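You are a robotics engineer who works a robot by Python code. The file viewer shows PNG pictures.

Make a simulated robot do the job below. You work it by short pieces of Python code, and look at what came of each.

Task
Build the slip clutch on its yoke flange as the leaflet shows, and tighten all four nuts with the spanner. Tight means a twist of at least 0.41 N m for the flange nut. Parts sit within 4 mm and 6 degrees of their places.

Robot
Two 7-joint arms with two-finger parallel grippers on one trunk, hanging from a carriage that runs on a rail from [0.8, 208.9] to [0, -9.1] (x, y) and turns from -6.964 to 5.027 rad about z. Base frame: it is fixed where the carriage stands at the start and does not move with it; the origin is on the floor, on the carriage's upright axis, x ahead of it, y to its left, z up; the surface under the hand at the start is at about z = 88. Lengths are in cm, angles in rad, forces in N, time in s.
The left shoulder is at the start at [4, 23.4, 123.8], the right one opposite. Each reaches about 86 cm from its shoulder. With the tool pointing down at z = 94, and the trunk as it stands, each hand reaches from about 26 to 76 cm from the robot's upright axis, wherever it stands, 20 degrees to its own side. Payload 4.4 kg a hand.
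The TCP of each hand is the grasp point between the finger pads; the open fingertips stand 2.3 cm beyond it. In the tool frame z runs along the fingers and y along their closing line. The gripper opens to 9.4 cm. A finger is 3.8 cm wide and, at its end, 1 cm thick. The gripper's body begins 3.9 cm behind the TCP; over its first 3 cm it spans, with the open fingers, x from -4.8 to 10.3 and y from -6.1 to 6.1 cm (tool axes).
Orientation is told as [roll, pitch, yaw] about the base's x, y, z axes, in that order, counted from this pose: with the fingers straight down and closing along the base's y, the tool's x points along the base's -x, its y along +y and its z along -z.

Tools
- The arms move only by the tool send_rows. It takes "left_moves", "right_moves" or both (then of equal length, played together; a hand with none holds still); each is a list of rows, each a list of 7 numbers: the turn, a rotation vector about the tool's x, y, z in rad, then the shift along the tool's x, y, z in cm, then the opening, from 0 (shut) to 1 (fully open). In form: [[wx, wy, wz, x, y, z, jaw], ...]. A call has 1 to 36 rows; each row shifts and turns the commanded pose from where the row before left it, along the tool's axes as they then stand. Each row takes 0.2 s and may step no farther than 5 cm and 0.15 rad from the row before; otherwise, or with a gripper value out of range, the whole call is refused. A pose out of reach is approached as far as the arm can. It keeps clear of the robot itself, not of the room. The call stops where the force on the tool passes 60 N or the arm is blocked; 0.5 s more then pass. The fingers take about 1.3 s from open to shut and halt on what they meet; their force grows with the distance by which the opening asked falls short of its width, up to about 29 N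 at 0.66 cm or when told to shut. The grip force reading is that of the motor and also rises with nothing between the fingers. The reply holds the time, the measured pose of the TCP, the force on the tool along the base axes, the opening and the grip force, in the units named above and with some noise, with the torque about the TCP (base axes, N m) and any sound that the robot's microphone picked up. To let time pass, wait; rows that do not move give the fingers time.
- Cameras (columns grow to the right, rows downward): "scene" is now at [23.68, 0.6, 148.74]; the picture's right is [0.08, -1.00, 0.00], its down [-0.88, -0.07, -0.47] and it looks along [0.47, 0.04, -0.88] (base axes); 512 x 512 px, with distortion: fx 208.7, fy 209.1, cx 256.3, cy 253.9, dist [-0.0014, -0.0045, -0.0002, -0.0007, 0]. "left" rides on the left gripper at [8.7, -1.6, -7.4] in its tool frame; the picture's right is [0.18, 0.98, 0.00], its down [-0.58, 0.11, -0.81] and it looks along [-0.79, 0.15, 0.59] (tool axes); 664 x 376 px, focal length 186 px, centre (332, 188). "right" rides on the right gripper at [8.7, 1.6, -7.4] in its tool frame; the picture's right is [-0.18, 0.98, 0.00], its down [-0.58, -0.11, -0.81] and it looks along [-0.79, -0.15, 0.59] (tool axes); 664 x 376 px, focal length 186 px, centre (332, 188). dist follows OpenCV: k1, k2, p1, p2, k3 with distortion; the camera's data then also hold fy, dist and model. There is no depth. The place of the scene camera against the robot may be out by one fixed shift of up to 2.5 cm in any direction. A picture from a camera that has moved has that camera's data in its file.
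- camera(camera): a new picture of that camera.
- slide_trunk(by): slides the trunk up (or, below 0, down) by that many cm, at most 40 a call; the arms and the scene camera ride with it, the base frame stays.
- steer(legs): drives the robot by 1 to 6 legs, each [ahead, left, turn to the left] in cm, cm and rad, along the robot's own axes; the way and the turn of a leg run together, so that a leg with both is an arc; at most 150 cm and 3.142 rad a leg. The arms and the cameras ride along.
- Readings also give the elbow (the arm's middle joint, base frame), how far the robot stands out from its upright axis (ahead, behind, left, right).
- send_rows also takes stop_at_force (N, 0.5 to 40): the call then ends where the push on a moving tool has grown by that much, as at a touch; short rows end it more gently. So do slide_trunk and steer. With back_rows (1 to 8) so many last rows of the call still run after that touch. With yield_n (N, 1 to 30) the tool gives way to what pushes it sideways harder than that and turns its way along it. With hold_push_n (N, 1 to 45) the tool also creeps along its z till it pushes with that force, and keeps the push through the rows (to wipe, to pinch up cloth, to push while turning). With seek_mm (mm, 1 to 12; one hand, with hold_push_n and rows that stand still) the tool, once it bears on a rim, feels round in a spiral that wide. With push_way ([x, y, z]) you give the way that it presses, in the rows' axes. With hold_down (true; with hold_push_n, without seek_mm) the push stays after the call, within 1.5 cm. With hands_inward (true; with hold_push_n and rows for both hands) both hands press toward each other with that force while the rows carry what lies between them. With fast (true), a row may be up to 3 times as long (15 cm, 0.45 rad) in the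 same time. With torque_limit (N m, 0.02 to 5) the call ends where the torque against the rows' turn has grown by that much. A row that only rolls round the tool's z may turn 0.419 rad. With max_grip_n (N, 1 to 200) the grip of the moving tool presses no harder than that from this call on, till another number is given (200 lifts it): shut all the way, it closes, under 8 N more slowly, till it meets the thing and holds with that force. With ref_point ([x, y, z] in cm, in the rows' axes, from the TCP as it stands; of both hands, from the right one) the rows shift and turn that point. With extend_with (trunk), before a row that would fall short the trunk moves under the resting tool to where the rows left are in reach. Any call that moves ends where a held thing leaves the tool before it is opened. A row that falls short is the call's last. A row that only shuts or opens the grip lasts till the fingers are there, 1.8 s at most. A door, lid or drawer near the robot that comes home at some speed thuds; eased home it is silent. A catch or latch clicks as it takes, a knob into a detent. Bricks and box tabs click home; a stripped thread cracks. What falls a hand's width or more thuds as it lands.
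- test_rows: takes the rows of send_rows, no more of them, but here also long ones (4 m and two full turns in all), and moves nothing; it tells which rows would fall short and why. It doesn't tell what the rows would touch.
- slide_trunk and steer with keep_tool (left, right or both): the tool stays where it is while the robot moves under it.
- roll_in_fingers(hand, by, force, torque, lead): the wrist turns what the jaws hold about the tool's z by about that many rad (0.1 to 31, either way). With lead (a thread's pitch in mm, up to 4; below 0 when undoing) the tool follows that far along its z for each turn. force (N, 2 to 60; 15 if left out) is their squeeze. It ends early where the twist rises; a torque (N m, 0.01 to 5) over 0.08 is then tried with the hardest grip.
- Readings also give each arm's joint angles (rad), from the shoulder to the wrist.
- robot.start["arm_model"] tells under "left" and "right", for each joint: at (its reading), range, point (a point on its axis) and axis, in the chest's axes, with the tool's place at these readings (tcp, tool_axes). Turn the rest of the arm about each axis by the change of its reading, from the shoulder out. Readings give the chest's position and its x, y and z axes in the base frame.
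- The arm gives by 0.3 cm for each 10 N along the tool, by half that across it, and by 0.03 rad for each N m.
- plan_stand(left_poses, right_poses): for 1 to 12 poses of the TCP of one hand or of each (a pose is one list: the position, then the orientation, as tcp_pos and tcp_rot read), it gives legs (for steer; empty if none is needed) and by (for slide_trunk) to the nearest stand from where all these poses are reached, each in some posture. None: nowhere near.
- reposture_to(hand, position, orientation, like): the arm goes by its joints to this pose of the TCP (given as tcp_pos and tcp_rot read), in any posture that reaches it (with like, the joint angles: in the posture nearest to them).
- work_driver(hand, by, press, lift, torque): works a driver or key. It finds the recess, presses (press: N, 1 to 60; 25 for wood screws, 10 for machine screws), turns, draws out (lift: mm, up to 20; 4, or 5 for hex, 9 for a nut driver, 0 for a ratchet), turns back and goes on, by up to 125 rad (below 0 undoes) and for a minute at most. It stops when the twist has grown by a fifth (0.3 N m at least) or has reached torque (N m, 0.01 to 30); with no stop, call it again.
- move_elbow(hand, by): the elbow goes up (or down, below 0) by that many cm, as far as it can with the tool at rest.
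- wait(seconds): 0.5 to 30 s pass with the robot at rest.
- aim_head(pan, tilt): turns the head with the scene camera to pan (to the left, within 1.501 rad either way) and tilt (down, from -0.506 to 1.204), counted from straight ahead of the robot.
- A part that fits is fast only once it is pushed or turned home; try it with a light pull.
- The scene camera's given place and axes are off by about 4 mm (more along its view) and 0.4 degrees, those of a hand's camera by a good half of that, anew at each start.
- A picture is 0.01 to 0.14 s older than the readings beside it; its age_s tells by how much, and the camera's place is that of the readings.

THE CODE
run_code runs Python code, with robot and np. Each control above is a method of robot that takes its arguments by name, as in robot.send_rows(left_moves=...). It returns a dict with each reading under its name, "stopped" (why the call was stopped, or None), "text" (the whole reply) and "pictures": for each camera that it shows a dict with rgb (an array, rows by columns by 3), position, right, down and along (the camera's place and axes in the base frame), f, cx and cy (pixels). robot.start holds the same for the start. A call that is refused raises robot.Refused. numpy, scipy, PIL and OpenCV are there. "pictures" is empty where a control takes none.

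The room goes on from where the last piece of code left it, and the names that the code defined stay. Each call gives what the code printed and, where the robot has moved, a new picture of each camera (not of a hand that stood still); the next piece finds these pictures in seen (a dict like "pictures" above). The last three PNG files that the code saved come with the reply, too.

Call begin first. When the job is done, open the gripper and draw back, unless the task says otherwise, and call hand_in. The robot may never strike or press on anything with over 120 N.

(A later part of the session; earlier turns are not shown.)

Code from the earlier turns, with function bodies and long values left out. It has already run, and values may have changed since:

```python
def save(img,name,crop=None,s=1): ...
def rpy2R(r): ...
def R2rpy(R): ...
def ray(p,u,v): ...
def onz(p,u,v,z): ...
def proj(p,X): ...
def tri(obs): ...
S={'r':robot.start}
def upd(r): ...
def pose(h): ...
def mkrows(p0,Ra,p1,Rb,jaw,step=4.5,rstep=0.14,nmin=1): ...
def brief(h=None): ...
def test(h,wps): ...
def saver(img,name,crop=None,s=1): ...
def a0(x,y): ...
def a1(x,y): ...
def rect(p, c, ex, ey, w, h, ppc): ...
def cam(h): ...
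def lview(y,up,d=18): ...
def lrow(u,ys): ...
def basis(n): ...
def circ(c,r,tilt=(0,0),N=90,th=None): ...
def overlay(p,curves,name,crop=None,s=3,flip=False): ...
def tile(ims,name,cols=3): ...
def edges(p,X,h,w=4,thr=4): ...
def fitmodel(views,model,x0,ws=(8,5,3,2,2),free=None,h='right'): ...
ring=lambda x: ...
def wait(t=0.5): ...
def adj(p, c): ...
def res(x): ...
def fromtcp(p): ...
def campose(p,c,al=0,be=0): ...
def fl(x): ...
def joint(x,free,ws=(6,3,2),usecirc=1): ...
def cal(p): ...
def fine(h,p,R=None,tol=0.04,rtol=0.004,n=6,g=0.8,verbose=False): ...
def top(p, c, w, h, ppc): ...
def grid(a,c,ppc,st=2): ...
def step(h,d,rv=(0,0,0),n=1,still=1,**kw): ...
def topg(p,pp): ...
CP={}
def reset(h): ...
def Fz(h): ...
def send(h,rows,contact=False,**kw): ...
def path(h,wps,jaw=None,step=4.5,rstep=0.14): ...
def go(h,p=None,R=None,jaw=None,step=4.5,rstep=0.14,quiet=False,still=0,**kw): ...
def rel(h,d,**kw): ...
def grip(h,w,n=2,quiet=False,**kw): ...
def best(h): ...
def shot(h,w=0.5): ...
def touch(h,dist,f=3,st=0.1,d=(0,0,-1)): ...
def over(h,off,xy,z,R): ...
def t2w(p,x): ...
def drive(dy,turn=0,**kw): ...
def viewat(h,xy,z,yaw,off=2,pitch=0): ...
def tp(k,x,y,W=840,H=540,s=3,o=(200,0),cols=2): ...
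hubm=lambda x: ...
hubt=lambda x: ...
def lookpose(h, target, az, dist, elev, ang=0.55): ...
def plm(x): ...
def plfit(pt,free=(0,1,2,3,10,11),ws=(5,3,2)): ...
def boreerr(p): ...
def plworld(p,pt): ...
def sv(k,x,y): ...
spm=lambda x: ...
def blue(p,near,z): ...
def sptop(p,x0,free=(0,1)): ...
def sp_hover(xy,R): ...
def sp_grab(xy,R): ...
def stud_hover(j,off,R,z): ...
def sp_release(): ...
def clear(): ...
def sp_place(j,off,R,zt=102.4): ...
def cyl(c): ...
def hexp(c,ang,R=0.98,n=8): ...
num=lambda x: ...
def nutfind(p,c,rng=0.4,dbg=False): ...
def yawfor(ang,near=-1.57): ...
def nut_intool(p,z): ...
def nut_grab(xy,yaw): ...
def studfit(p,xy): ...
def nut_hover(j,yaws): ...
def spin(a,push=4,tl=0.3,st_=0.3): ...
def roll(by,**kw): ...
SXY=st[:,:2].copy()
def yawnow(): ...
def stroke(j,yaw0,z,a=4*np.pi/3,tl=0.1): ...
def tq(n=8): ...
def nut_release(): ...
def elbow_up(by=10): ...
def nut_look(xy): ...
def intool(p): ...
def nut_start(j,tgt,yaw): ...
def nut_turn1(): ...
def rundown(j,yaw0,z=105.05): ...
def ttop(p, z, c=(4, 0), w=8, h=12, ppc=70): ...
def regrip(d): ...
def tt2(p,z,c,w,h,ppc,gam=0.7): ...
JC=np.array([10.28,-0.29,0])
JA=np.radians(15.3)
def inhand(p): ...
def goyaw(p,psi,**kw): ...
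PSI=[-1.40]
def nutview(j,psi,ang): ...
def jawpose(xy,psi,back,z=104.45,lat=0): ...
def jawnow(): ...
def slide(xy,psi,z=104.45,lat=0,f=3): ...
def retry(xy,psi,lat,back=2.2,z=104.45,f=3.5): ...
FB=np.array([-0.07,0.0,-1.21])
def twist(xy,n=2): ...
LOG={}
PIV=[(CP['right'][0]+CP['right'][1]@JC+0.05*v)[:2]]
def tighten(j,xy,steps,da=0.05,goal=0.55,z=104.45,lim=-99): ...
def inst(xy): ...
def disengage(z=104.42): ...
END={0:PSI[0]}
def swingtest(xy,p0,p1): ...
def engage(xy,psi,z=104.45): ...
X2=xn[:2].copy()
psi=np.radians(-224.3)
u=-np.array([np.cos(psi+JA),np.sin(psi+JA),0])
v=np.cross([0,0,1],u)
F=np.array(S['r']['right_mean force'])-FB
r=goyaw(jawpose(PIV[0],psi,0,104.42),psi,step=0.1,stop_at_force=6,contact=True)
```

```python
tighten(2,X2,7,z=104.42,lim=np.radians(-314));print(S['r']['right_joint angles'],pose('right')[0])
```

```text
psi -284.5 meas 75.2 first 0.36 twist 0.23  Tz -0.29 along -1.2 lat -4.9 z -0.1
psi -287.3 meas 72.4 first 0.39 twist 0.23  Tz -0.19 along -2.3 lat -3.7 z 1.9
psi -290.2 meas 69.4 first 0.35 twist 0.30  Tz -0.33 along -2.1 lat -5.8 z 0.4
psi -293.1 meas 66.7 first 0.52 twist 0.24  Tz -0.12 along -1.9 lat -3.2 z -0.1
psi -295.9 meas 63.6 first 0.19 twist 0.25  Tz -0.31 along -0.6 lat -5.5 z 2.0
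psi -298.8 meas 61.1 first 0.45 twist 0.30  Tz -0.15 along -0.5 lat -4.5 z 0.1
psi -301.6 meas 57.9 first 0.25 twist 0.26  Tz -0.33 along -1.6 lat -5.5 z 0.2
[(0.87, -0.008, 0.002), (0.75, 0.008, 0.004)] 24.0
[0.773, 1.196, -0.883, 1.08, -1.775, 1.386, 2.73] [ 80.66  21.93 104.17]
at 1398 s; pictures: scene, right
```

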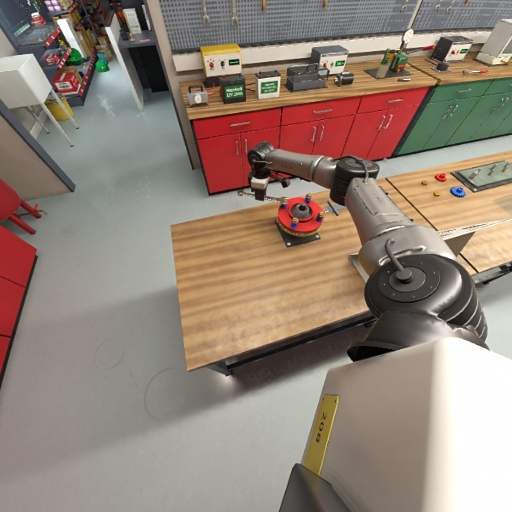

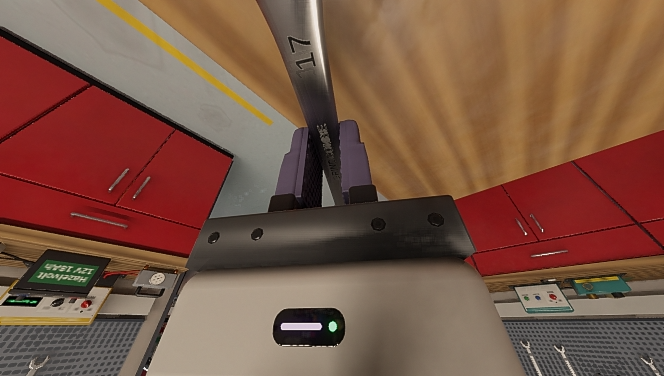

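```python
tighten(2,X2,4,z=104.42,lim=np.radians(-314));print(S['r']['right_joint angles'],pose('right')[0])
END[2]=PSI[0] if isinstance(END,dict) else None
pe=PSI[0]
disengage()
psi=pe+np.radians(60+3)
xn,img,p=nutview(2,psi,psi+JA)
save(img,'n2.png') if False else None
from PIL import Image
print(type(img),np.degrees(psi))
```

```text
psi -304.5 meas 55.5 first 0.37 twist 0.27  Tz -0.10 along -0.1 lat -3.7 z -0.3
psi -307.4 meas 52.5 first 0.53 twist 0.38  Tz -0.06 along -0.0 lat -4.5 z 0.3
psi -310.2 meas 49.8 first 0.47 twist 0.35  Tz -0.17 along -2.4 lat -4.7 z 1.9
psi -313.1 meas 46.5 first 0.34 twist 0.31  Tz -0.32 along -1.4 lat -6.0 z 0.7
[(0.86, -0.011, -0.0), (0.76, 0.007, 0.004)] 24.6
[0.805, 1.164, -0.873, 0.97, -1.791, 1.396, 2.847] [ 82.26  20.7  104.16]
right p [ 83.36  23.44 108.01] r [-0.009  0.006  0.852] F [0.1, -0.4, -0.8] T [-0.01, -0.02, 0.0] w 1.74 g 28.9 q [ 0.92  1.13 -0.88  0.96 -1.84  1.49  2.83] t 1410.3 
fit [ 75.471  12.934 102.7     0.082   0.98    0.5  ] med 0.31 n 39
nut 2 offset [-0.119 -0.206] corner deg 4.688134698516821 expected 5.191541754722692 inhand [(0.8, -0.009, -0.006), (0.79, 0.006, 0.003)] clear 22.9
<class 'numpy.ndarray'> -250.10845824527732
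at 1413 s; pictures: scene, right
```

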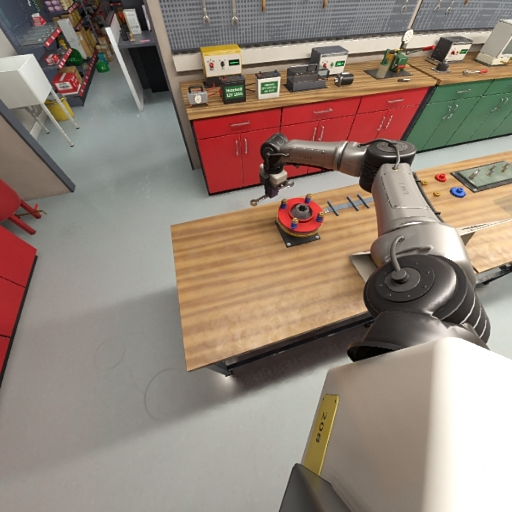

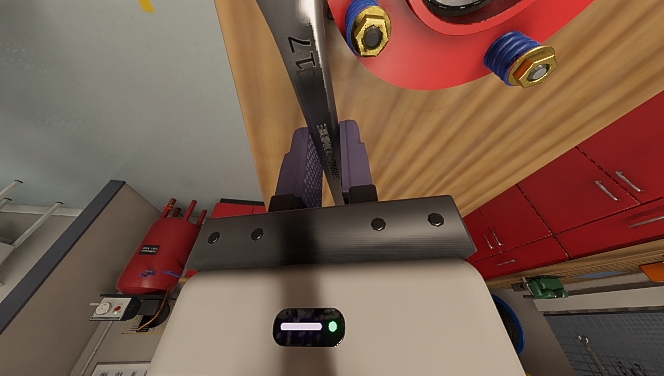

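```python
print(PIV[0],X2,xn[:2])
def engage(xy,psi,z=104.45):
    goyaw(jawpose(xy,psi,3.2,108.3),psi);r=goyaw(jawpose(xy,psi,3.2,z),psi,step=0.8,stop_at_force=4);assert not r['stopped']
    lat=0
    u=-np.array([np.cos(psi+JA),np.sin(psi+JA),0]);v=np.cross([0,0,1],u)
    for k in range(5):
        sh,r=slide(xy,psi,z,lat,4) if k==0 else retry(xy,psi,lat,z=z,f=4)
        if r['stopped'] and 0.3<=sh<1.2: sh,r=slide(xy,psi,z,lat,5.5)
        F=np.array(S['r']['right_mean force'])-FB
        if r['stopped'] and sh<0.3:
            PIV[0]=(CP['right'][0]+CP['right'][1]@JC+0.02*(F@v)*v)[:2];return True
        if not r['stopped']: return False
        lat+=0.11*(np.sign(F@v) if abs(F@v)>0.2 else (-1)**k)
    return False
X2b=(X2+xn[:2])/2
ok=engage(X2b,psi);print(ok,PIV[0])
```

```text
[75.311 12.721] [75.607 13.047] [75.471 12.934]
stopped True short -0.08 lat 0.17 jaw bottom z 102.11 F along -0.3 lat 0.0 z -0.2 T [0.03, 0.01, 0.0] [(0.83, -0.009, -0.009), (0.79, 0.006, 0.003)]
True [75.729 13.022]
at 1425 s; pictures: scene, right
```

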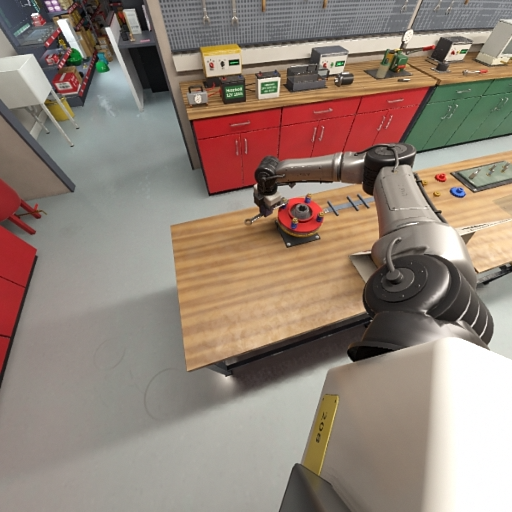

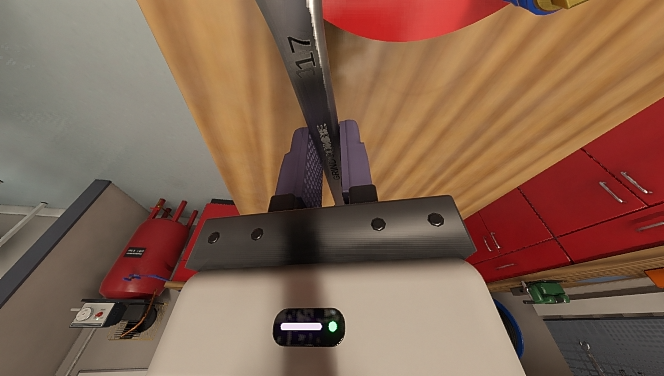

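```python
tighten(2,X2,11,z=104.45,lim=np.radians(-315));print(S['r']['right_joint angles'],pose('right')[0])
tighten(2,X2,11,z=104.45,lim=np.radians(-315));print(S['r']['right_joint angles'],pose('right')[0])
```

```text
psi -253.0 meas 106.9 first 0.06 twist 0.00  Tz 0.05 along -1.2 lat 0.8 z -0.4
psi -255.8 meas 104.2 first 0.45 twist 0.35  Tz 0.06 along -0.4 lat -2.8 z -0.7
psi -258.7 meas 101.1 first 0.48 twist 0.33  Tz 0.06 along -1.0 lat -2.6 z -0.4
psi -261.6 meas 98.0 first 0.53 twist 0.37  Tz 0.00 along -2.1 lat -3.2 z 1.6
psi -264.4 meas 95.5 first 0.45 twist 0.37  Tz -0.04 along 0.0 lat -4.1 z 0.4
psi -267.3 meas 92.7 first 0.51 twist 0.37  Tz 0.03 along -0.7 lat -3.3 z -0.3
psi -270.2 meas 89.8 first 0.52 twist 0.38  Tz -0.04 along -1.9 lat -3.8 z -0.0
psi -273.0 meas 86.8 first 0.45 twist 0.39  Tz -0.07 along -0.3 lat -4.5 z 0.2
psi -275.9 meas 83.9 first 0.60 twist 0.40  Tz -0.04 along -1.1 lat -4.1 z 1.4
psi -278.8 meas 81.0 first 0.52 twist 0.32  Tz -0.20 along -1.7 lat -4.9 z 0.5
psi -281.6 meas 78.2 first 0.55 twist 0.43  Tz -0.05 along -3.1 lat -4.2 z 0.3
[(0.82, -0.015, -0.013), (0.77, 0.006, 0.002)] 22.8
[0.702, 1.264, -0.881, 1.272, -1.752, 1.361, 2.51] [ 77.21  23.03 104.4 ]
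psi -284.5 meas 75.5 first 0.71 twist 0.46  Tz 0.04 along -1.7 lat -3.9 z 0.2
psi -287.4 meas 72.7 first 0.57 twist 0.46  Tz -0.05 along -0.6 lat -5.1 z 0.6
psi -290.2 meas 69.6 first 0.44 twist 0.53  Tz -0.11 along -0.5 lat -6.3 z -0.8
psi -293.1 meas 66.7 first 0.59 twist 0.49  Tz -0.03 along -2.0 lat -4.8 z -0.9
psi -295.9 meas 64.2 first 0.63 twist 0.48  Tz -0.06 along -0.9 lat -5.3 z -0.1
psi -298.8 meas 60.9 first 0.52 twist 0.47  Tz -0.11 along -0.6 lat -5.8 z 0.5
psi -301.7 meas 58.1 first 0.81 twist 0.50  Tz -0.24 along -2.3 lat -6.9 z 0.3
psi -304.5 meas 55.3 first 0.73 twist 0.54  Tz -0.17 along -1.9 lat -6.7 z 0.7
psi -307.4 meas 52.5 first 0.75 twist 0.79  Tz -0.12 along -0.5 lat -9.2 z 1.9
[(0.86, -0.012, -0.007), (0.75, 0.009, 0.004)] 24.1
[0.78, 1.176, -0.853, 1.026, -1.791, 1.401, 2.78] [ 81.37  21.25 104.36]
at 1461 s; pictures: scene, right
```

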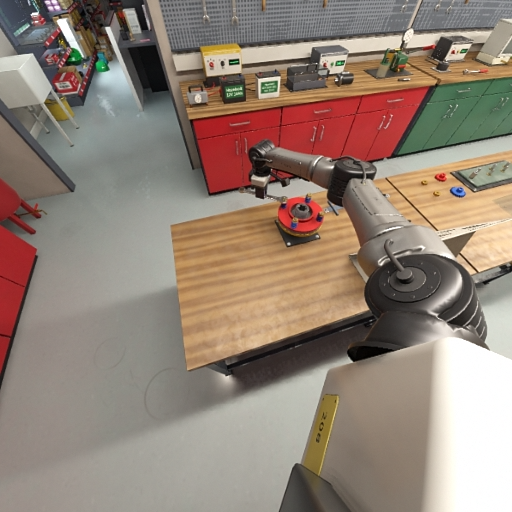

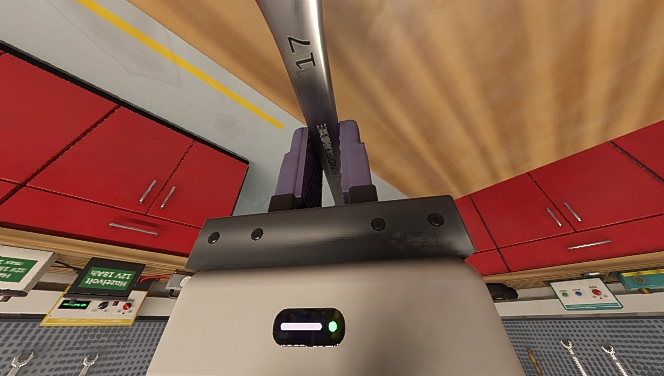

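```python
for i in range(3): print(twist(X2))
print(S['r']['text'][-600:])
print([(round(np.degrees(a[0])),round(a[1],2),round(a[2],2) if len(a)>2 else None) for a in LOG[0]])
```

```text
(np.float64(0.8098506719556364), np.float64(-0.12), array([-8.23 ,  4.42 ,  1.505]))
(np.float64(0.7958506993664346), np.float64(-0.115), array([-8.03 ,  4.375,  1.71 ]))
(np.float64(0.786660642085381), np.float64(-0.1), array([-8.125,  3.82 ,  1.195]))
s: [81.37, 21.25, 104.35]
right_tcp_rot: [0.003, 0.002, 0.917]
right_wrist_force: [-8.8, 3.6, -0.4]
right_mean force: [-8.07, 3.81, 0.19]
right_torque: [-0.11, 0.12, -0.1]
right_width: 1.74
right_gripper_force: 28.6
right_joint angles: [0.78, 1.176, -0.853, 1.026, -1.791, 1.401, 2.78]
right_elbow: [52.9, 6.99, 126.69]
trunk travel left (down, up): [-50.9, 26.1]
robot x, y, heading: [0.07, 34.92, 0.788]
stands out: [54.7, 9.4, 59.0, 72.5]
chest position: [0.09, 34.93, 137.12]
chest axes: [[0.7018, 0.7124, -0.0004], [-0.7124, 0.7018, 0.0011], [0.0011, -0.0005, 1.0]]
head pan, tilt: [-1.1, 1.002]
[(-63, np.float64(0.02), None), (-64, np.float64(0.04), None), (-66, np.float64(0.06), None), (-68, np.float64(0.05), None), (-70, np.float64(0.01), None), (-71, np.float64(0.02), None), (-73, np.float64(0.01), None), (-75, np.float64(0.04), None), (-76, np.float64(0.04), None), (-78, np.float64(0.08), None), (-80, np.float64(0.03), None), (-82, np.float64(0.05), None), (-83, np.float64(0.08), None), (-85, np.float64(0.05), None), (-87, np.float64(0.02), None), (-89, np.float64(0.14), None), (-90, np.float64(0.08), None), (-92, np.float64(0.11), None), (-94, np.float64(0.17), None), (-95, np.float64(0.13), None), (-97, np.float64(0.13), None), (-99, np.float64(0.14), None), (-101, np.float64(0.14), None), (-102, np.float64(0.12), None), (-105, np.float64(0.14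), np.float64(0.05)), (-108, np.float64(0.13), np.float64(0.19)), (-111, np.float64(0.15), np.float64(0.29)), (-114, np.float64(0.21), np.float64(0.39)), (-117, np.float64(0.19), np.float64(0.32)), (-119, np.float64(0.21), np.float64(0.31)), (-122, np.float64(0.26), np.float64(0.21)), (-125, np.float64(0.21), np.float64(0.37)), (-128, np.float64(0.24), np.float64(0.27)), (-131, np.float64(0.2), np.float64(0.22)), (-134, np.float64(0.22), np.float64(0.34)), (-137, np.float64(0.31), np.float64(0.39)), (-139, np.float64(0.25), np.float64(0.3)), (-142, np.float64(0.34), np.float64(0.46)), (-145, np.float64(0.3), np.float64(0.39)), (-148, np.float64(0.3), np.float64(0.45)), (-151, np.float64(0.32), np.float64(0.46)), (-154, np.float64(0.29), np.float64(0.39)), (-157, np.float64(0.31), np.float64(0.44)), (-160, np.float64(0.33), np.float64(0.53)), (-162, np.float64(0.34), np.float64(0.39)), (-165, np.float64(0.34), np.float64(0.35)), (-168, np.float64(0.33), np.float64(0.47)), (-171, np.float64(0.34), np.float64(0.37)), (-174, np.float64(0.43), np.float64(0.57)), (-177, np.float64(0.38), np.float64(0.58)), (-180, np.float64(0.37), np.float64(0.59)), (-182, np.float64(0.36), np.float64(0.57)), (-185, np.float64(0.44), np.float64(0.52)), (-188, np.float64(0.43), np.float64(0.51)), (-191, np.float64(0.35), np.float64(0.46)), (-194, np.float64(0.32), np.float64(0.55)), (-197, np.float64(0.39), np.float64(0.4)), (-200, np.float64(0.38), np.float64(0.69)), (-203, np.float64(0.41), np.float64(0.55)), (-205, np.float64(0.39), np.float64(0.55)), (-208, np.float64(0.39), np.float64(0.51))]
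at 1464 s; pictures: scene
```

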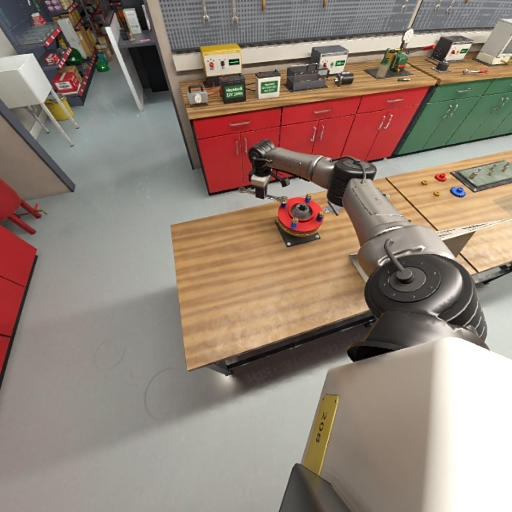

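```python
END[2]=PSI[0]
psi=PSI[0]+0.025
goyaw(jawpose(PIV[0],psi,0,104.45),psi,step=0.2,contact=True);print(twist(X2))
disengage(104.45)
psi=np.radians(-161.6)
swingtest(SXY[3],psi,np.radians(-315))
xn,img,p=nutview(3,psi,psi+JA)
Image.fromarray(img).save('n3.png')
```

```text
(np.float64(0.15836125193727318), np.float64(-0.405), array([-3.63 ,  4.62 ,  0.785]))
right p [ 82.33  24.31 108.36] r [0.    0.    0.971] F [-0.1, 0.8, -1.5] T [0.04, 0.02, 0.01] w 1.73 g 29.2 q [ 0.89  1.15 -0.86  1.04 -1.84  1.5   2.77] t 1471.1 
every row is in reach
fit [ 64.615  13.173 102.7     0.619   0.98    0.5  ] med 0.29 n 37
nut 3 offset [ 0.105 -0.047] corner deg 35.440841528216495 expected 33.69999999999999 inhand [(0.9, -0.004, -0.006), (0.48, 0.015, 0.008)] clear 27.3
at 1477 s; pictures: scene, right, n3.png
```

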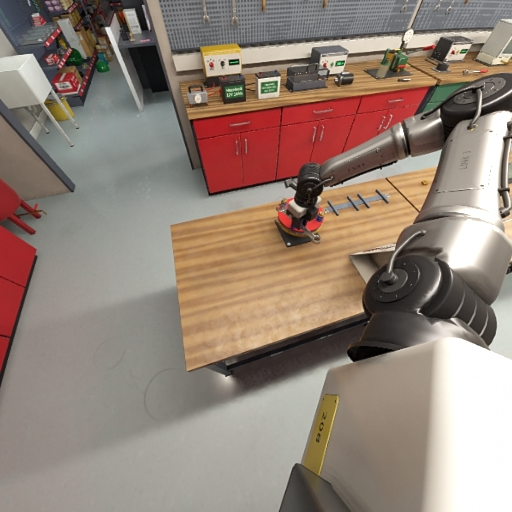

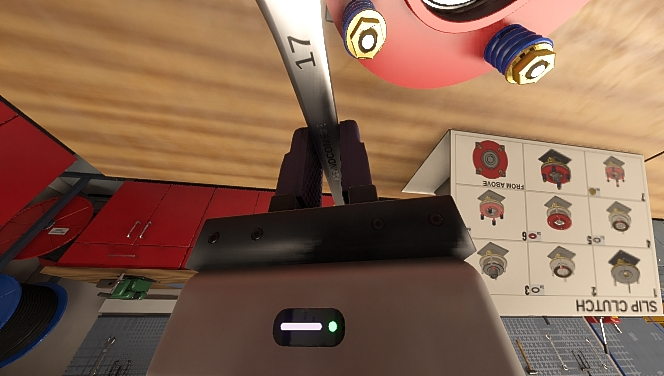

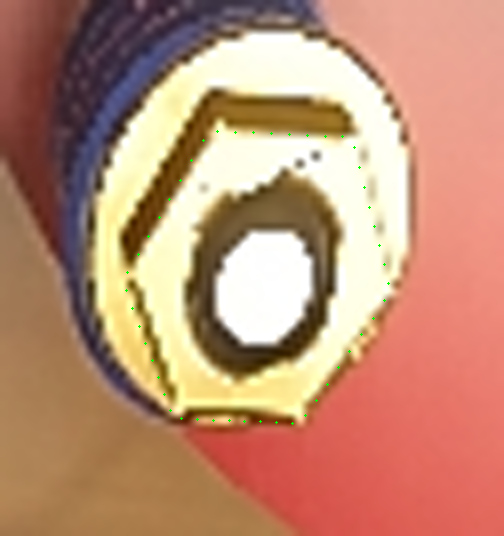

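```python
X3=xn[:2].copy();psi=np.radians(-160.6)
ok=engage(X3,psi);print(ok,PIV[0])
```

```text
stopped False short -0.07 lat -0.03 jaw bottom z 102.08 F along -1.7 lat -1.9 z -0.6 T [-0.09, 0.11, -0.3] [(0.9, -0.002, -0.004), (0.53, 0.02, 0.009)]
False [75.749 12.793]
at 1489 s; pictures: scene, right
```

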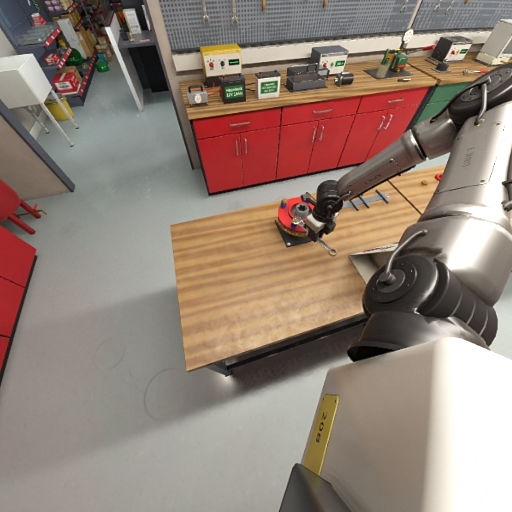

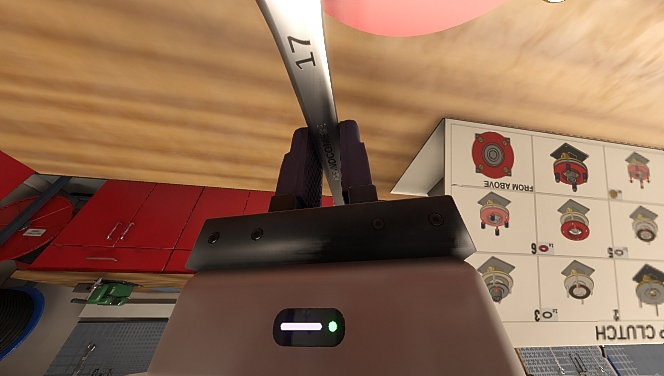

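```python
print(CP['right'][0],pose('right')[0],jawpose(X3,psi,-0.5),np.degrees(yawnow()),np.degrees(psi)+360)
print(twist(X3))
```

```text
[ 55.355   9.731 104.442] [ 55.07   9.58 104.41] [ 55.426   9.769 104.45 ] -161.0011404317613 199.4
(np.float64(-0.013136976570324924), np.float64(-0.25), array([-0.195, -2.555, -0.965]))
at 1490 s; pictures: scene
```

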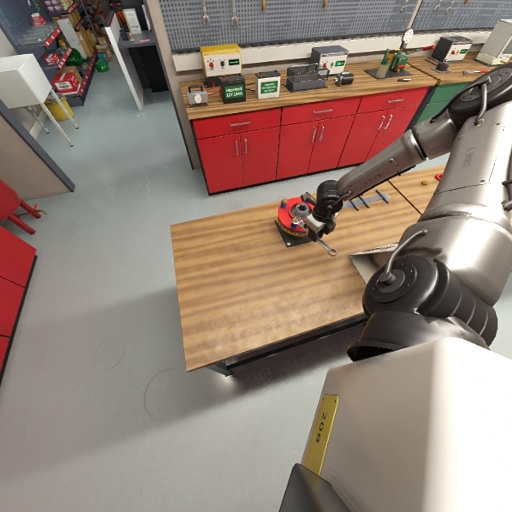

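```python
u=-np.array([np.cos(psi+JA),np.sin(psi+JA),0]);v=np.cross([0,0,1],u)
r=goyaw(jawpose(X3,psi,-0.9),psi,step=0.08,stop_at_force=3,contact=True);wait(1)
d=jawnow()-np.r_[X3,0];F=np.array(S['r']['right_mean force'])-FB
print(r['stopped'],-d@u,d@v,F@u,F@v,F[2],S['r']['right_torque'],CP['right'][0],pose('right')[0])
```

```text
stopped in row 4 (right hand): the force on the tool changed by as much as was asked; the commanded pose now lies on the row's line, as far along as the tool got -0.07432596316869665 -0.03515744302218607 -2.6058285922499955 -1.32161164788012 -0.8399999999999999 [-0.09, 0.13, -0.19] [ 55.07   9.59 104.45] [ 55.09   9.56 104.46]
at 1492 s; pictures: scene
```

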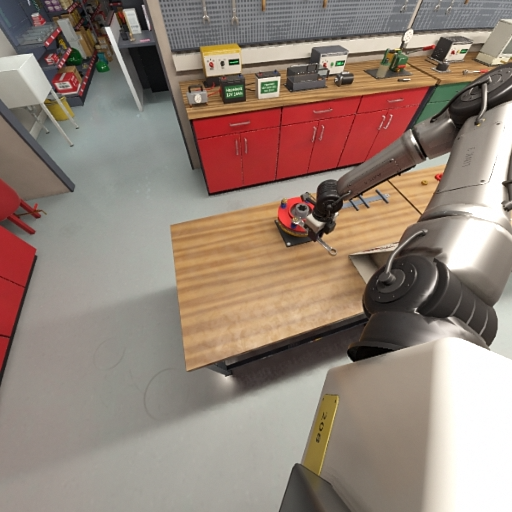

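```python
PIV[0]=(CP['right'][0]+CP['right'][1]@JC+0.02*(F@v)*v)[:2];print(PIV[0])
tighten(3,X3,14,z=104.45,lim=np.radians(-315),goal=0.62);print(S['r']['right_joint angles'],pose('right')[0])
```

```text
[64.711 13.189]
psi -163.5 meas -163.3 first -0.04 twist -0.00  Tz -0.20 along -2.5 lat -1.4 z 0.2
psi -166.3 meas -166.2 first 0.06 twist 0.02  Tz -0.20 along -3.8 lat -1.3 z 1.5
psi -169.2 meas -168.8 first 0.01 twist -0.00  Tz -0.19 along -1.9 lat -1.5 z 0.7
psi -172.1 meas -171.9 first 0.01 twist 0.02  Tz -0.23 along -2.6 lat -1.9 z 1.4
psi -174.9 meas -174.9 first 0.02 twist 0.00  Tz -0.30 along -1.8 lat -2.7 z -1.0
psi -177.8 meas -177.8 first 0.09 twist 0.06  Tz -0.36 along -3.5 lat -3.4 z 0.9
psi -180.7 meas 179.3 first 0.04 twist 0.03  Tz -0.27 along -2.8 lat -2.4 z 1.4
psi -183.5 meas 176.6 first 0.10 twist 0.00  Tz -0.18 along -2.6 lat -1.3 z 0.9
psi -186.4 meas 174.0 first 0.02 twist 0.03  Tz -0.26 along -0.4 lat -2.8 z 0.5
psi -189.2 meas 171.0 first 0.07 twist 0.01  Tz -0.24 along -1.9 lat -2.1 z 1.6
psi -192.1 meas 168.1 first 0.01 twist 0.05  Tz -0.15 along -1.5 lat -1.6 z 0.8
psi -195.0 meas 165.2 first -0.04 twist 0.01  Tz -0.26 along -1.2 lat -2.4 z -0.1
psi -197.8 meas 162.3 first 0.00 twist -0.03  Tz -0.24 along -2.5 lat -1.6 z 0.6
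psi -200.7 meas 159.5 first 0.03 twist 0.01  Tz -0.29 along -3.5 lat -2.2 z 1.6
[(0.84, -0.006, 0.001), (0.78, 0.018, 0.006)] 24.8
[0.51, 1.791, -1.234, 2.143, -1.822, 0.873, 1.635] [ 54.96  16.38 104.36]
at 1517 s; pictures: scene, right
```

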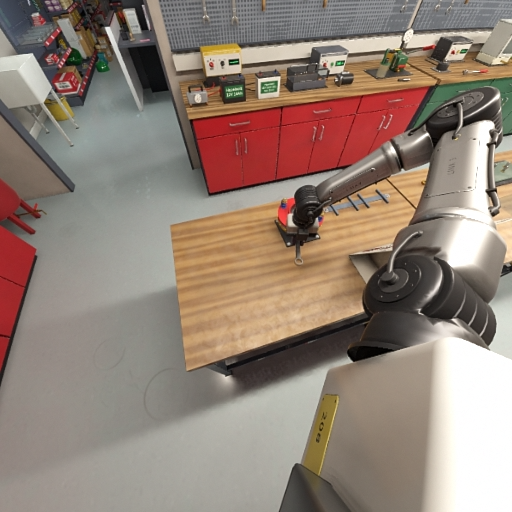

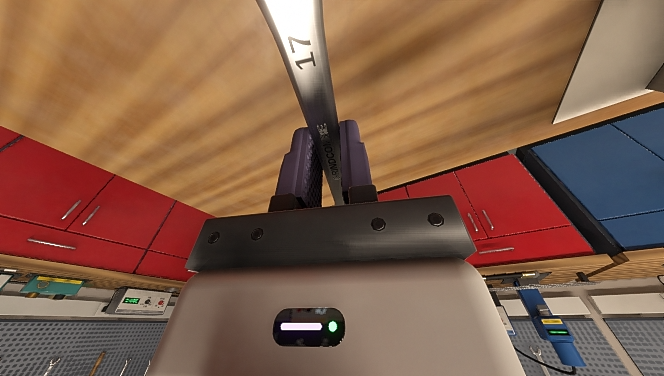

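```python
tighten(3,X3,18,z=104.45,lim=np.radians(-315),goal=0.62);print(S['r']['right_joint angles'],pose('right')[0],PIV[0])
```

```text
psi -203.6 meas 156.8 first -0.04 twist -0.01  Tz -0.30 along -3.0 lat -2.1 z 1.6
psi -206.4 meas 153.8 first 0.02 twist 0.01  Tz -0.21 along -2.4 lat -1.6 z 1.3
psi -209.3 meas 151.1 first 0.05 twist 0.03  Tz -0.21 along -0.7 lat -2.3 z -0.5
psi -212.2 meas 147.8 first 0.00 twist 0.03  Tz -0.40 along -4.0 lat -3.4 z 2.0
psi -215.0 meas 145.3 first 0.06 twist 0.03  Tz -0.17 along -0.9 lat -1.8 z -1.5
psi -217.9 meas 142.5 first -0.03 twist 0.08  Tz -0.23 along -1.6 lat -2.7 z -1.4
psi -220.8 meas 139.4 first -0.06 twist 0.01  Tz -0.22 along -2.0 lat -1.9 z 0.9
psi -223.6 meas 136.7 first 0.10 twist 0.05  Tz -0.18 along -0.8 lat -2.2 z -1.0
psi -226.5 meas 134.0 first 0.17 twist 0.10  Tz -0.20 along -1.6 lat -2.7 z -0.3
psi -229.4 meas 130.8 first 0.04 twist 0.10  Tz -0.30 along -3.1 lat -3.4 z 0.7
psi -232.2 meas 127.9 first 0.14 twist 0.11  Tz -0.29 along -1.6 lat -3.7 z -0.4
psi -235.1 meas 125.3 first 0.12 twist 0.04  Tz -0.35 along -1.3 lat -3.7 z -1.0
psi -237.9 meas 122.1 first 0.20 twist 0.06  Tz -0.27 along -1.3 lat -3.0 z -1.1
psi -240.8 meas 119.5 first 0.19 twist 0.09  Tz -0.21 along -2.3 lat -2.6 z -0.2
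psi -243.7 meas 116.7 first 0.09 twist 0.10  Tz -0.30 along -2.5 lat -3.5 z 1.3
psi -246.5 meas 113.7 first 0.12 twist 0.12  Tz -0.15 along -1.2 lat -2.5 z 1.2
psi -249.4 meas 110.9 first 0.23 twist 0.14  Tz -0.26 along 0.2 lat -4.1 z 0.6
psi -252.3 meas 108.2 first 0.20 twist 0.16  Tz -0.21 along -3.0 lat -3.0 z 0.2
[(0.83, -0.005, -0.003), (0.73, 0.02, 0.009)] 23.8
[0.59, 1.583, -1.093, 1.95, -1.756, 1.1, 2.459] [ 61.03  22.59 104.45] [64.647 12.675]
at 1550 s; pictures: scene, right
```

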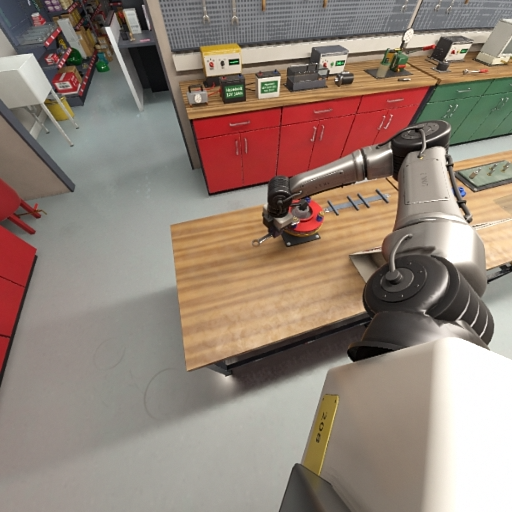

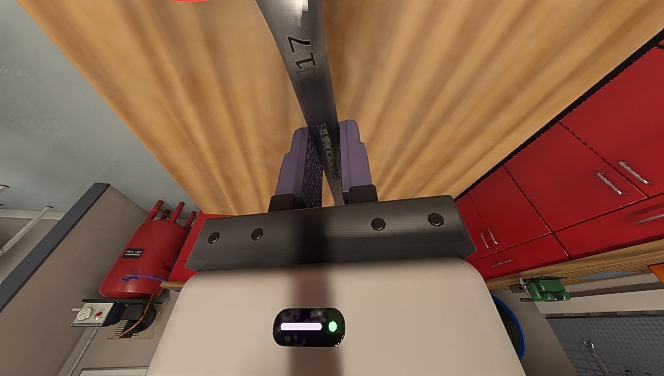

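```python
tighten(3,X3,8,z=104.45,lim=np.radians(-315),goal=0.62);print(S['r']['right_joint angles'],pose('right')[0],PIV[0],jawnow())
pe=PSI[0];END[3]=pe
disengage(104.45)
psi=pe+np.radians(120+3)
xn,img,p=nutview(3,psi,psi+JA)
Image.fromarray(img).save('n3.png');print(np.degrees(psi))
```

```text
psi -255.1 meas 105.3 first 0.18 twist 0.15  Tz -0.21 along -1.9 lat -3.2 z -0.5
psi -258.0 meas 102.2 first 0.24 twist 0.16  Tz -0.30 along 0.1 lat -4.7 z -0.9
psi -260.9 meas 99.7 first 0.12 twist 0.13  Tz -0.09 along 1.2 lat -2.5 z -1.4
psi -263.7 meas 97.3 first 0.30 twist 0.20  Tz 0.06 along 0.1 lat -1.4 z -2.7
psi -266.6 meas 93.9 first 0.29 twist 0.19  Tz -0.22 along -3.1 lat -3.5 z -0.8
psi -269.5 meas 91.3 first 0.30 twist 0.20  Tz -0.04 along -2.2 lat -1.9 z -1.0
psi -272.3 meas 88.5 first 0.27 twist 0.22  Tz -0.16 along -3.2 lat -3.2 z 0.1
psi -275.2 meas 85.3 first 0.30 twist 0.21  Tz -0.33 along -2.7 lat -4.9 z 0.7
[(0.82, 0.003, -0.001), (0.72, 0.022, 0.005)] 23.0
[0.616, 1.515, -1.047, 1.808, -1.723, 1.161, 2.758] [ 65.11  23.24 104.49] [64.609 12.568] [ 64.548  12.983 102.138]
right p [ 64.16  26.19 108.47] r [-0.002  0.     1.521] F [0.0, 0.7, -1.3] T [0.0, -0.01, 0.02] w 1.73 g 29.0 q [ 0.68  1.5  -0.99  1.88 -1.73  1.29  2.8 ] t 1570.3 
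fit [ 64.736  13.117 102.7     0.777   0.98    0.5  ] med 0.21 n 40
nut 3 offset [ 0.226 -0.103] corner deg 44.490993103788824 expected 43.10844097383577 inhand [(0.9, 0.003, -0.004), (0.66, 0.021, 0.005)] clear 26.5
-152.1915590261642
at 1576 s; pictures: scene, right, n3.png
```

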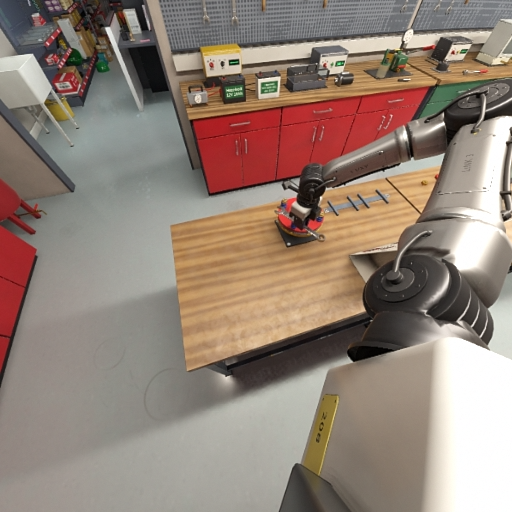

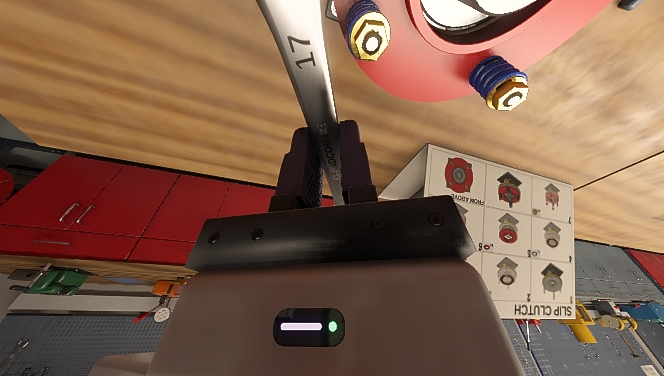

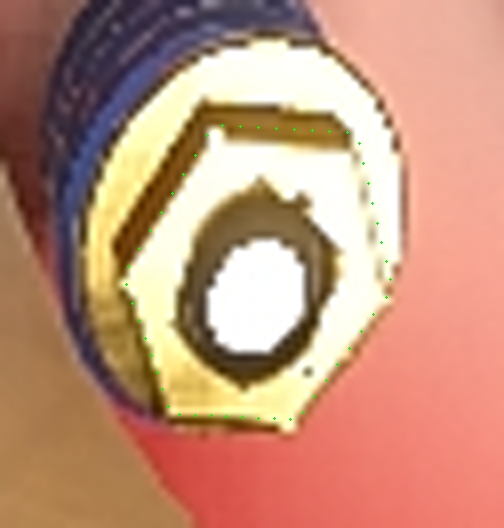

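```python
print(CP['right'][0],pose('right')[0])
def engage(xy,psi,z=104.45):
    goyaw(jawpose(xy,psi,3.2,108.3),psi);r=goyaw(jawpose(xy,psi,3.2,z),psi,step=0.8,stop_at_force=4);assert not r['stopped']
    lat=0
    u=-np.array([np.cos(psi+JA),np.sin(psi+JA),0]);v=np.cross([0,0,1],u)
    for k in range(5):
        sh,r=slide(xy,psi,z,lat,4) if k==0 else retry(xy,psi,lat,z=z,f=4)
        if r['stopped'] and 0.3<=sh<1.2: sh,r=slide(xy,psi,z,lat,5.5)
        if not r['stopped']:
            r=goyaw(jawpose(xy,psi,-0.9,z,lat),psi,step=0.08,stop_at_force=3,contact=True);wait(1);sh=-(jawnow()-np.r_[xy,0])@u;print('nudge',bool(r['stopped']),sh)
        F=np.array(S['r']['right_mean force'])-FB
        if r['stopped'] and -0.4<sh<0.3:
            PIV[0]=(CP['right'][0]+CP['right'][1]@JC+0.02*(F@v)*v)[:2];return True
        if not r['stopped']: return False
        lat+=0.11*(np.sign(F@v) if abs(F@v)>0.2 else (-1)**k)
    return False
X3=np.array([64.66,13.15]);psi=np.radians(-151.8)
ok=engage(X3,psi);print(ok,PIV[0])
```

```text
[ 59.085  13.964 108.22 ] [ 59.15  13.98 108.11]
stopped True short -0.07 lat 0.04 jaw bottom z 102.17 F along -2.4 lat -0.8 z 0.1 T [-0.04, -0.02, -0.15] [(0.9, 0.004, -0.005), (0.69, 0.024, 0.006)]
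True [64.693 13.209]
at 1587 s; pictures: scene, right
```

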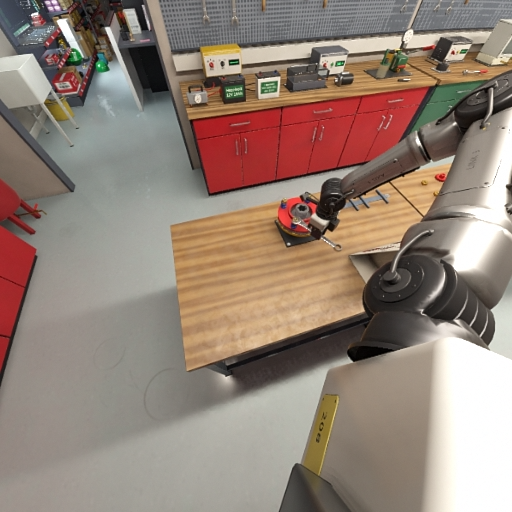

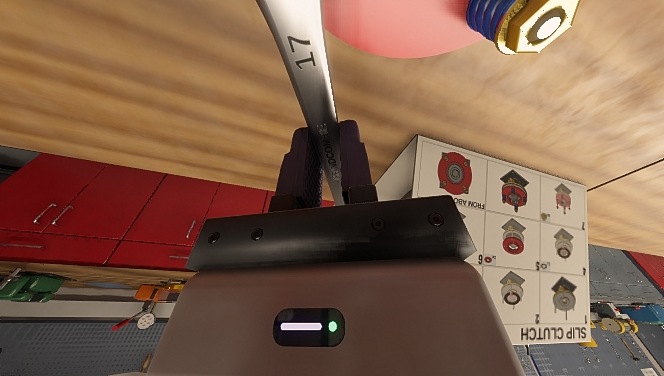

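```python
tighten(3,X3,22,z=104.45,lim=np.radians(-280),goal=0.62);print(S['r']['right_joint angles'],pose('right')[0],PIV[0],jawnow())
```

```text
psi -154.7 meas -154.1 first -0.00 twist -0.02  Tz -0.08 along -2.2 lat -0.2 z 0.2
psi -157.5 meas -157.0 first 0.31 twist 0.19  Tz -0.03 along -1.5 lat -1.8 z -1.0
psi -160.4 meas -160.2 first 0.30 twist 0.25  Tz -0.02 along -0.4 lat -2.6 z -2.0
psi -163.3 meas -163.1 first 0.35 twist 0.25  Tz -0.06 along -0.5 lat -3.0 z -1.8
psi -166.1 meas -165.6 first 0.31 twist 0.26  Tz -0.09 along -3.7 lat -2.7 z -0.7
psi -169.0 meas -168.7 first 0.27 twist 0.26  Tz -0.08 along -3.9 lat -2.5 z -0.9
psi -171.9 meas -171.6 first 0.34 twist 0.29  Tz -0.11 along -3.1 lat -3.3 z 0.5
psi -174.7 meas -174.3 first 0.37 twist 0.27  Tz -0.14 along -1.4 lat -3.7 z -0.0
psi -177.6 meas -177.4 first 0.43 twist 0.30  Tz -0.17 along -2.3 lat -4.3 z -0.7
psi -180.4 meas 179.9 first 0.29 twist 0.28  Tz -0.16 along -2.1 lat -3.9 z -1.0
psi -183.3 meas 176.9 first 0.45 twist 0.32  Tz -0.19 along -1.4 lat -4.8 z -0.4
psi -186.2 meas 173.8 first 0.36 twist 0.28  Tz -0.30 along -3.2 lat -5.0 z 1.0
psi -189.0 meas 171.1 first 0.31 twist 0.32  Tz -0.27 along -0.3 lat -5.8 z -0.5
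psi -191.9 meas 168.2 first 0.56 twist 0.33  Tz -0.23 along -3.5 lat -4.9 z 1.1
psi -194.8 meas 165.2 first 0.51 twist 0.34  Tz -0.29 along -4.1 lat -5.3 z 0.2
psi -197.6 meas 162.7 first 0.42 twist 0.32  Tz -0.18 along -3.8 lat -4.2 z 1.5
psi -200.5 meas 159.9 first 0.38 twist 0.29  Tz -0.08 along -3.3 lat -3.0 z 1.4
psi -203.4 meas 157.0 first 0.46 twist 0.36  Tz -0.16 along -0.8 lat -5.0 z 0.5
psi -206.2 meas 154.2 first 0.52 twist 0.37  Tz -0.08 along -0.2 lat -4.5 z 0.5
psi -209.1 meas 151.5 first 0.38 twist 0.38  Tz -0.10 along 0.4 lat -4.9 z -2.0
psi -212.0 meas 148.4 first 0.43 twist 0.34  Tz -0.10 along -0.9 lat -4.2 z -0.4
psi -214.8 meas 145.3 first 0.33 twist 0.38  Tz -0.14 along 1.0 lat -5.4 z -1.4
[(0.72, 0.007, -0.0), (0.74, 0.029, 0.008)] 24.8
[0.63, 1.723, -1.269, 2.11, -1.801, 0.969, 1.878] [ 56.03  18.66 104.51] [64.831 13.103] [ 64.624  13.046 102.126]
at 1627 s; pictures: scene, right
```

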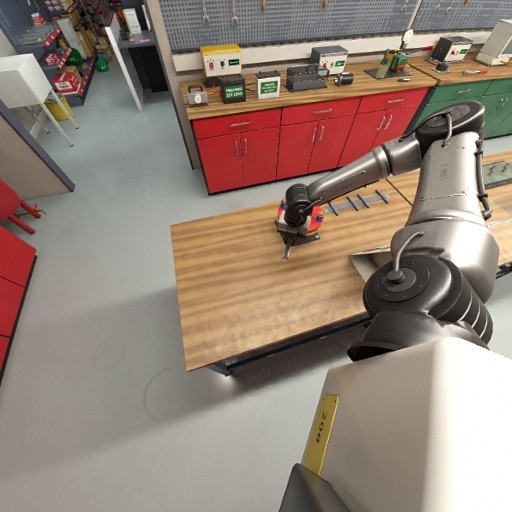

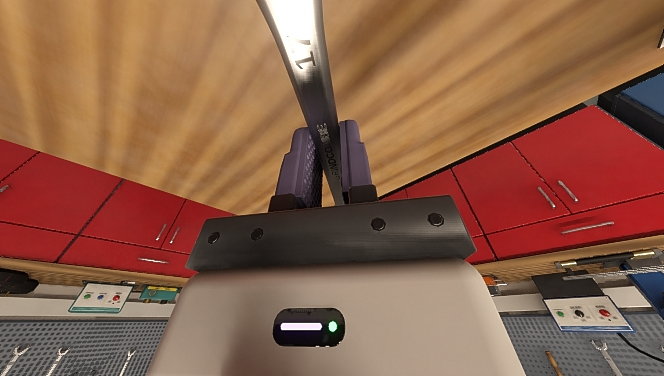

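```python
tighten(3,X3,22,z=104.45,lim=np.radians(-280),goal=0.62);print(S['r']['right_joint angles'],pose('right')[0],PIV[0],jawnow())
for i in range(2): print(twist(X3))
```

```text
psi -217.7 meas 142.4 first 0.64 twist 0.39  Tz -0.33 along -1.0 lat -7.0 z 1.3
psi -220.6 meas 139.6 first 0.57 twist 0.48  Tz -0.17 along -2.3 lat -6.1 z 2.0
psi -223.4 meas 136.6 first 0.56 twist 0.46  Tz -0.22 along -1.7 lat -6.5 z 1.7
psi -226.3 meas 133.8 first 0.49 twist 0.36  Tz -0.20 along -1.7 lat -5.2 z 0.5
psi -229.1 meas 131.0 first 0.53 twist 0.41  Tz -0.20 along -0.4 lat -6.1 z -1.3
psi -232.0 meas 128.1 first 0.60 twist 0.47  Tz -0.29 along 0.0 lat -7.6 z -0.4
psi -234.9 meas 125.1 first 0.66 twist 0.38  Tz -0.29 along -0.4 lat -6.6 z 0.6
psi -237.7 meas 122.5 first 0.56 twist 0.41  Tz -0.27 along -1.9 lat -6.5 z -1.1
psi -240.6 meas 119.6 first 0.70 twist 0.44  Tz -0.17 along -0.2 lat -6.2 z -1.0
psi -243.5 meas 116.6 first 0.47 twist 0.44  Tz -0.36 along -2.0 lat -7.6 z -2.0
psi -246.3 meas 113.9 first 0.50 twist 0.50  Tz -0.16 along -1.1 lat -6.3 z -0.4
psi -249.2 meas 110.9 first 0.60 twist 0.48  Tz -0.19 along -0.9 lat -6.5 z 0.9
psi -252.1 meas 108.2 first 0.65 twist 0.41  Tz -0.24 along 1.1 lat -6.8 z -1.3
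psi -254.9 meas 105.3 first 0.66 twist 0.38  Tz -0.26 along -0.3 lat -6.5 z -1.2
psi -257.8 meas 102.7 first 0.66 twist 0.50  Tz -0.18 along -0.4 lat -6.8 z -1.3
psi -260.7 meas 100.9 first 1.87 twist 1.72  Tz 0.42 along -1.5 lat -12.7 z 1.4
[(0.82, 0.002, -0.037), (0.69, 0.026, 0.007)] 23.5
[0.686, 1.55, -1.159, 1.897, -1.74, 1.138, 2.553] [ 62.31  23.02 104.42] [64.85 12.79] [ 64.512  12.97  102.137]
(np.float64(1.7172414999999996), np.float64(0.425), array([-12.145,  -3.98 ,   0.9  ]))
(np.float64(1.6873229999999997), np.float64(0.385), array([-12.24 ,  -4.01 ,   1.105]))
at 1658 s; pictures: scene, right
```

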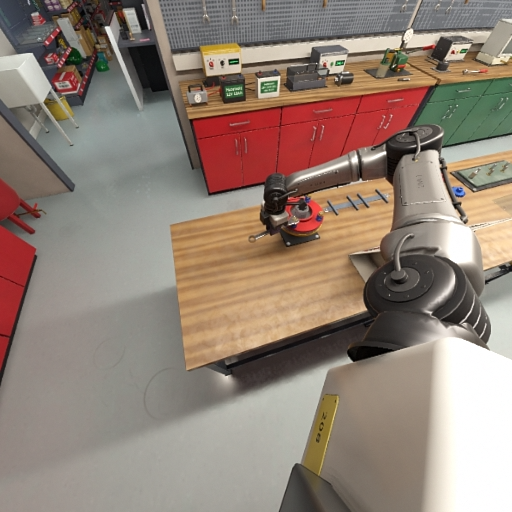

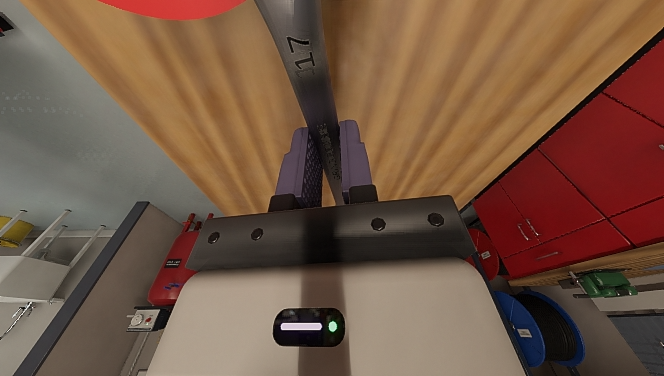

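```python
print([l for l in S['r']['text'].split('\n') if ':' not in l or 'sound' in l])
END[3]=PSI[0]
psi=PSI[0]+0.04
goyaw(jawpose(PIV[0],psi,0,104.45),psi,step=0.2,contact=True);print(twist(X3))
disengage(104.45)
psi=END[3]+np.radians(60+5)
xn,img,p=nutview(3,psi,psi+JA)
Image.fromarray(img).save('n3.png');print(np.degrees(psi),END)
```

```text
[]
(np.float64(0.37609099999999984), np.float64(-0.22999999999999998), array([-5.79, -1.4 ,  0.5 ]))
right p [ 60.69  25.49 108.36] r [ 0.001 -0.002  1.816] F [-0.2, -0.8, -1.1] T [0.02, 0.0, 0.02] w 1.73 g 28.3 q [ 0.73  1.56 -1.1   2.01 -1.74  1.24  2.59] t 1665.8 
fit [ 64.711  13.031 102.7    -0.002   0.98    0.5  ] med 0.31 n 31
nut 3 offset [ 0.201 -0.189] corner deg 59.89959304745653 expected 59.63801892514394 inhand [(0.82, 0.009, 0.004), (0.75, 0.037, 0.009)] clear 26.0
-195.66198107485604 {0: np.float64(-3.674650843716536), 2: np.float64(-5.365216083466845), 3: np.float64(-4.549409804527386)}
at 1669 s; pictures: scene, right, n3.png
```

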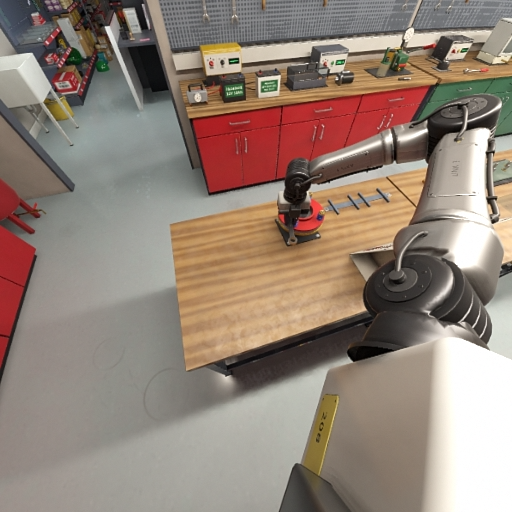

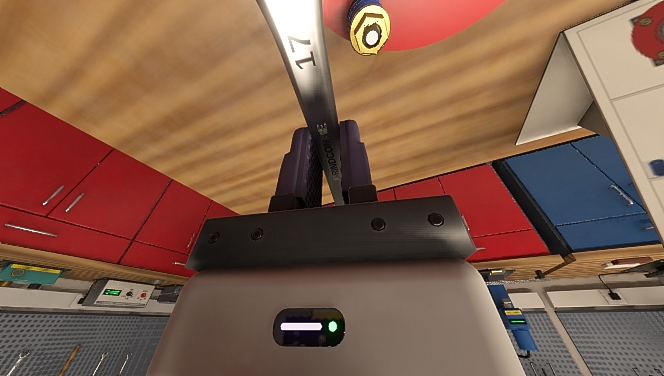

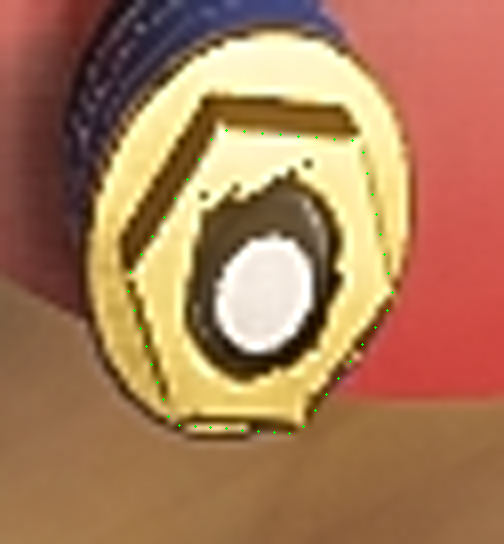

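```python
psi=END[0]+np.radians(60+3);print(np.degrees(psi))
swingtest(SXY[0],psi,np.radians(-215))
xn,img,p=nutview(0,psi,psi+JA)
Image.fromarray(img).save('n0.png')
```

```text
-147.54198452914457
every row is in reach
fit [ 64.68    2.084 102.7     0.835   0.98    0.5  ] med 0.28 n 36
nut 0 offset [ 0.23  -0.026] corner deg 47.83451676676055 expected 47.75801547085541 inhand [(0.9, 0.011, 0.002), (0.73, 0.04, 0.011)] clear 24.7
at 1672 s; pictures: scene, right, n0.png
```

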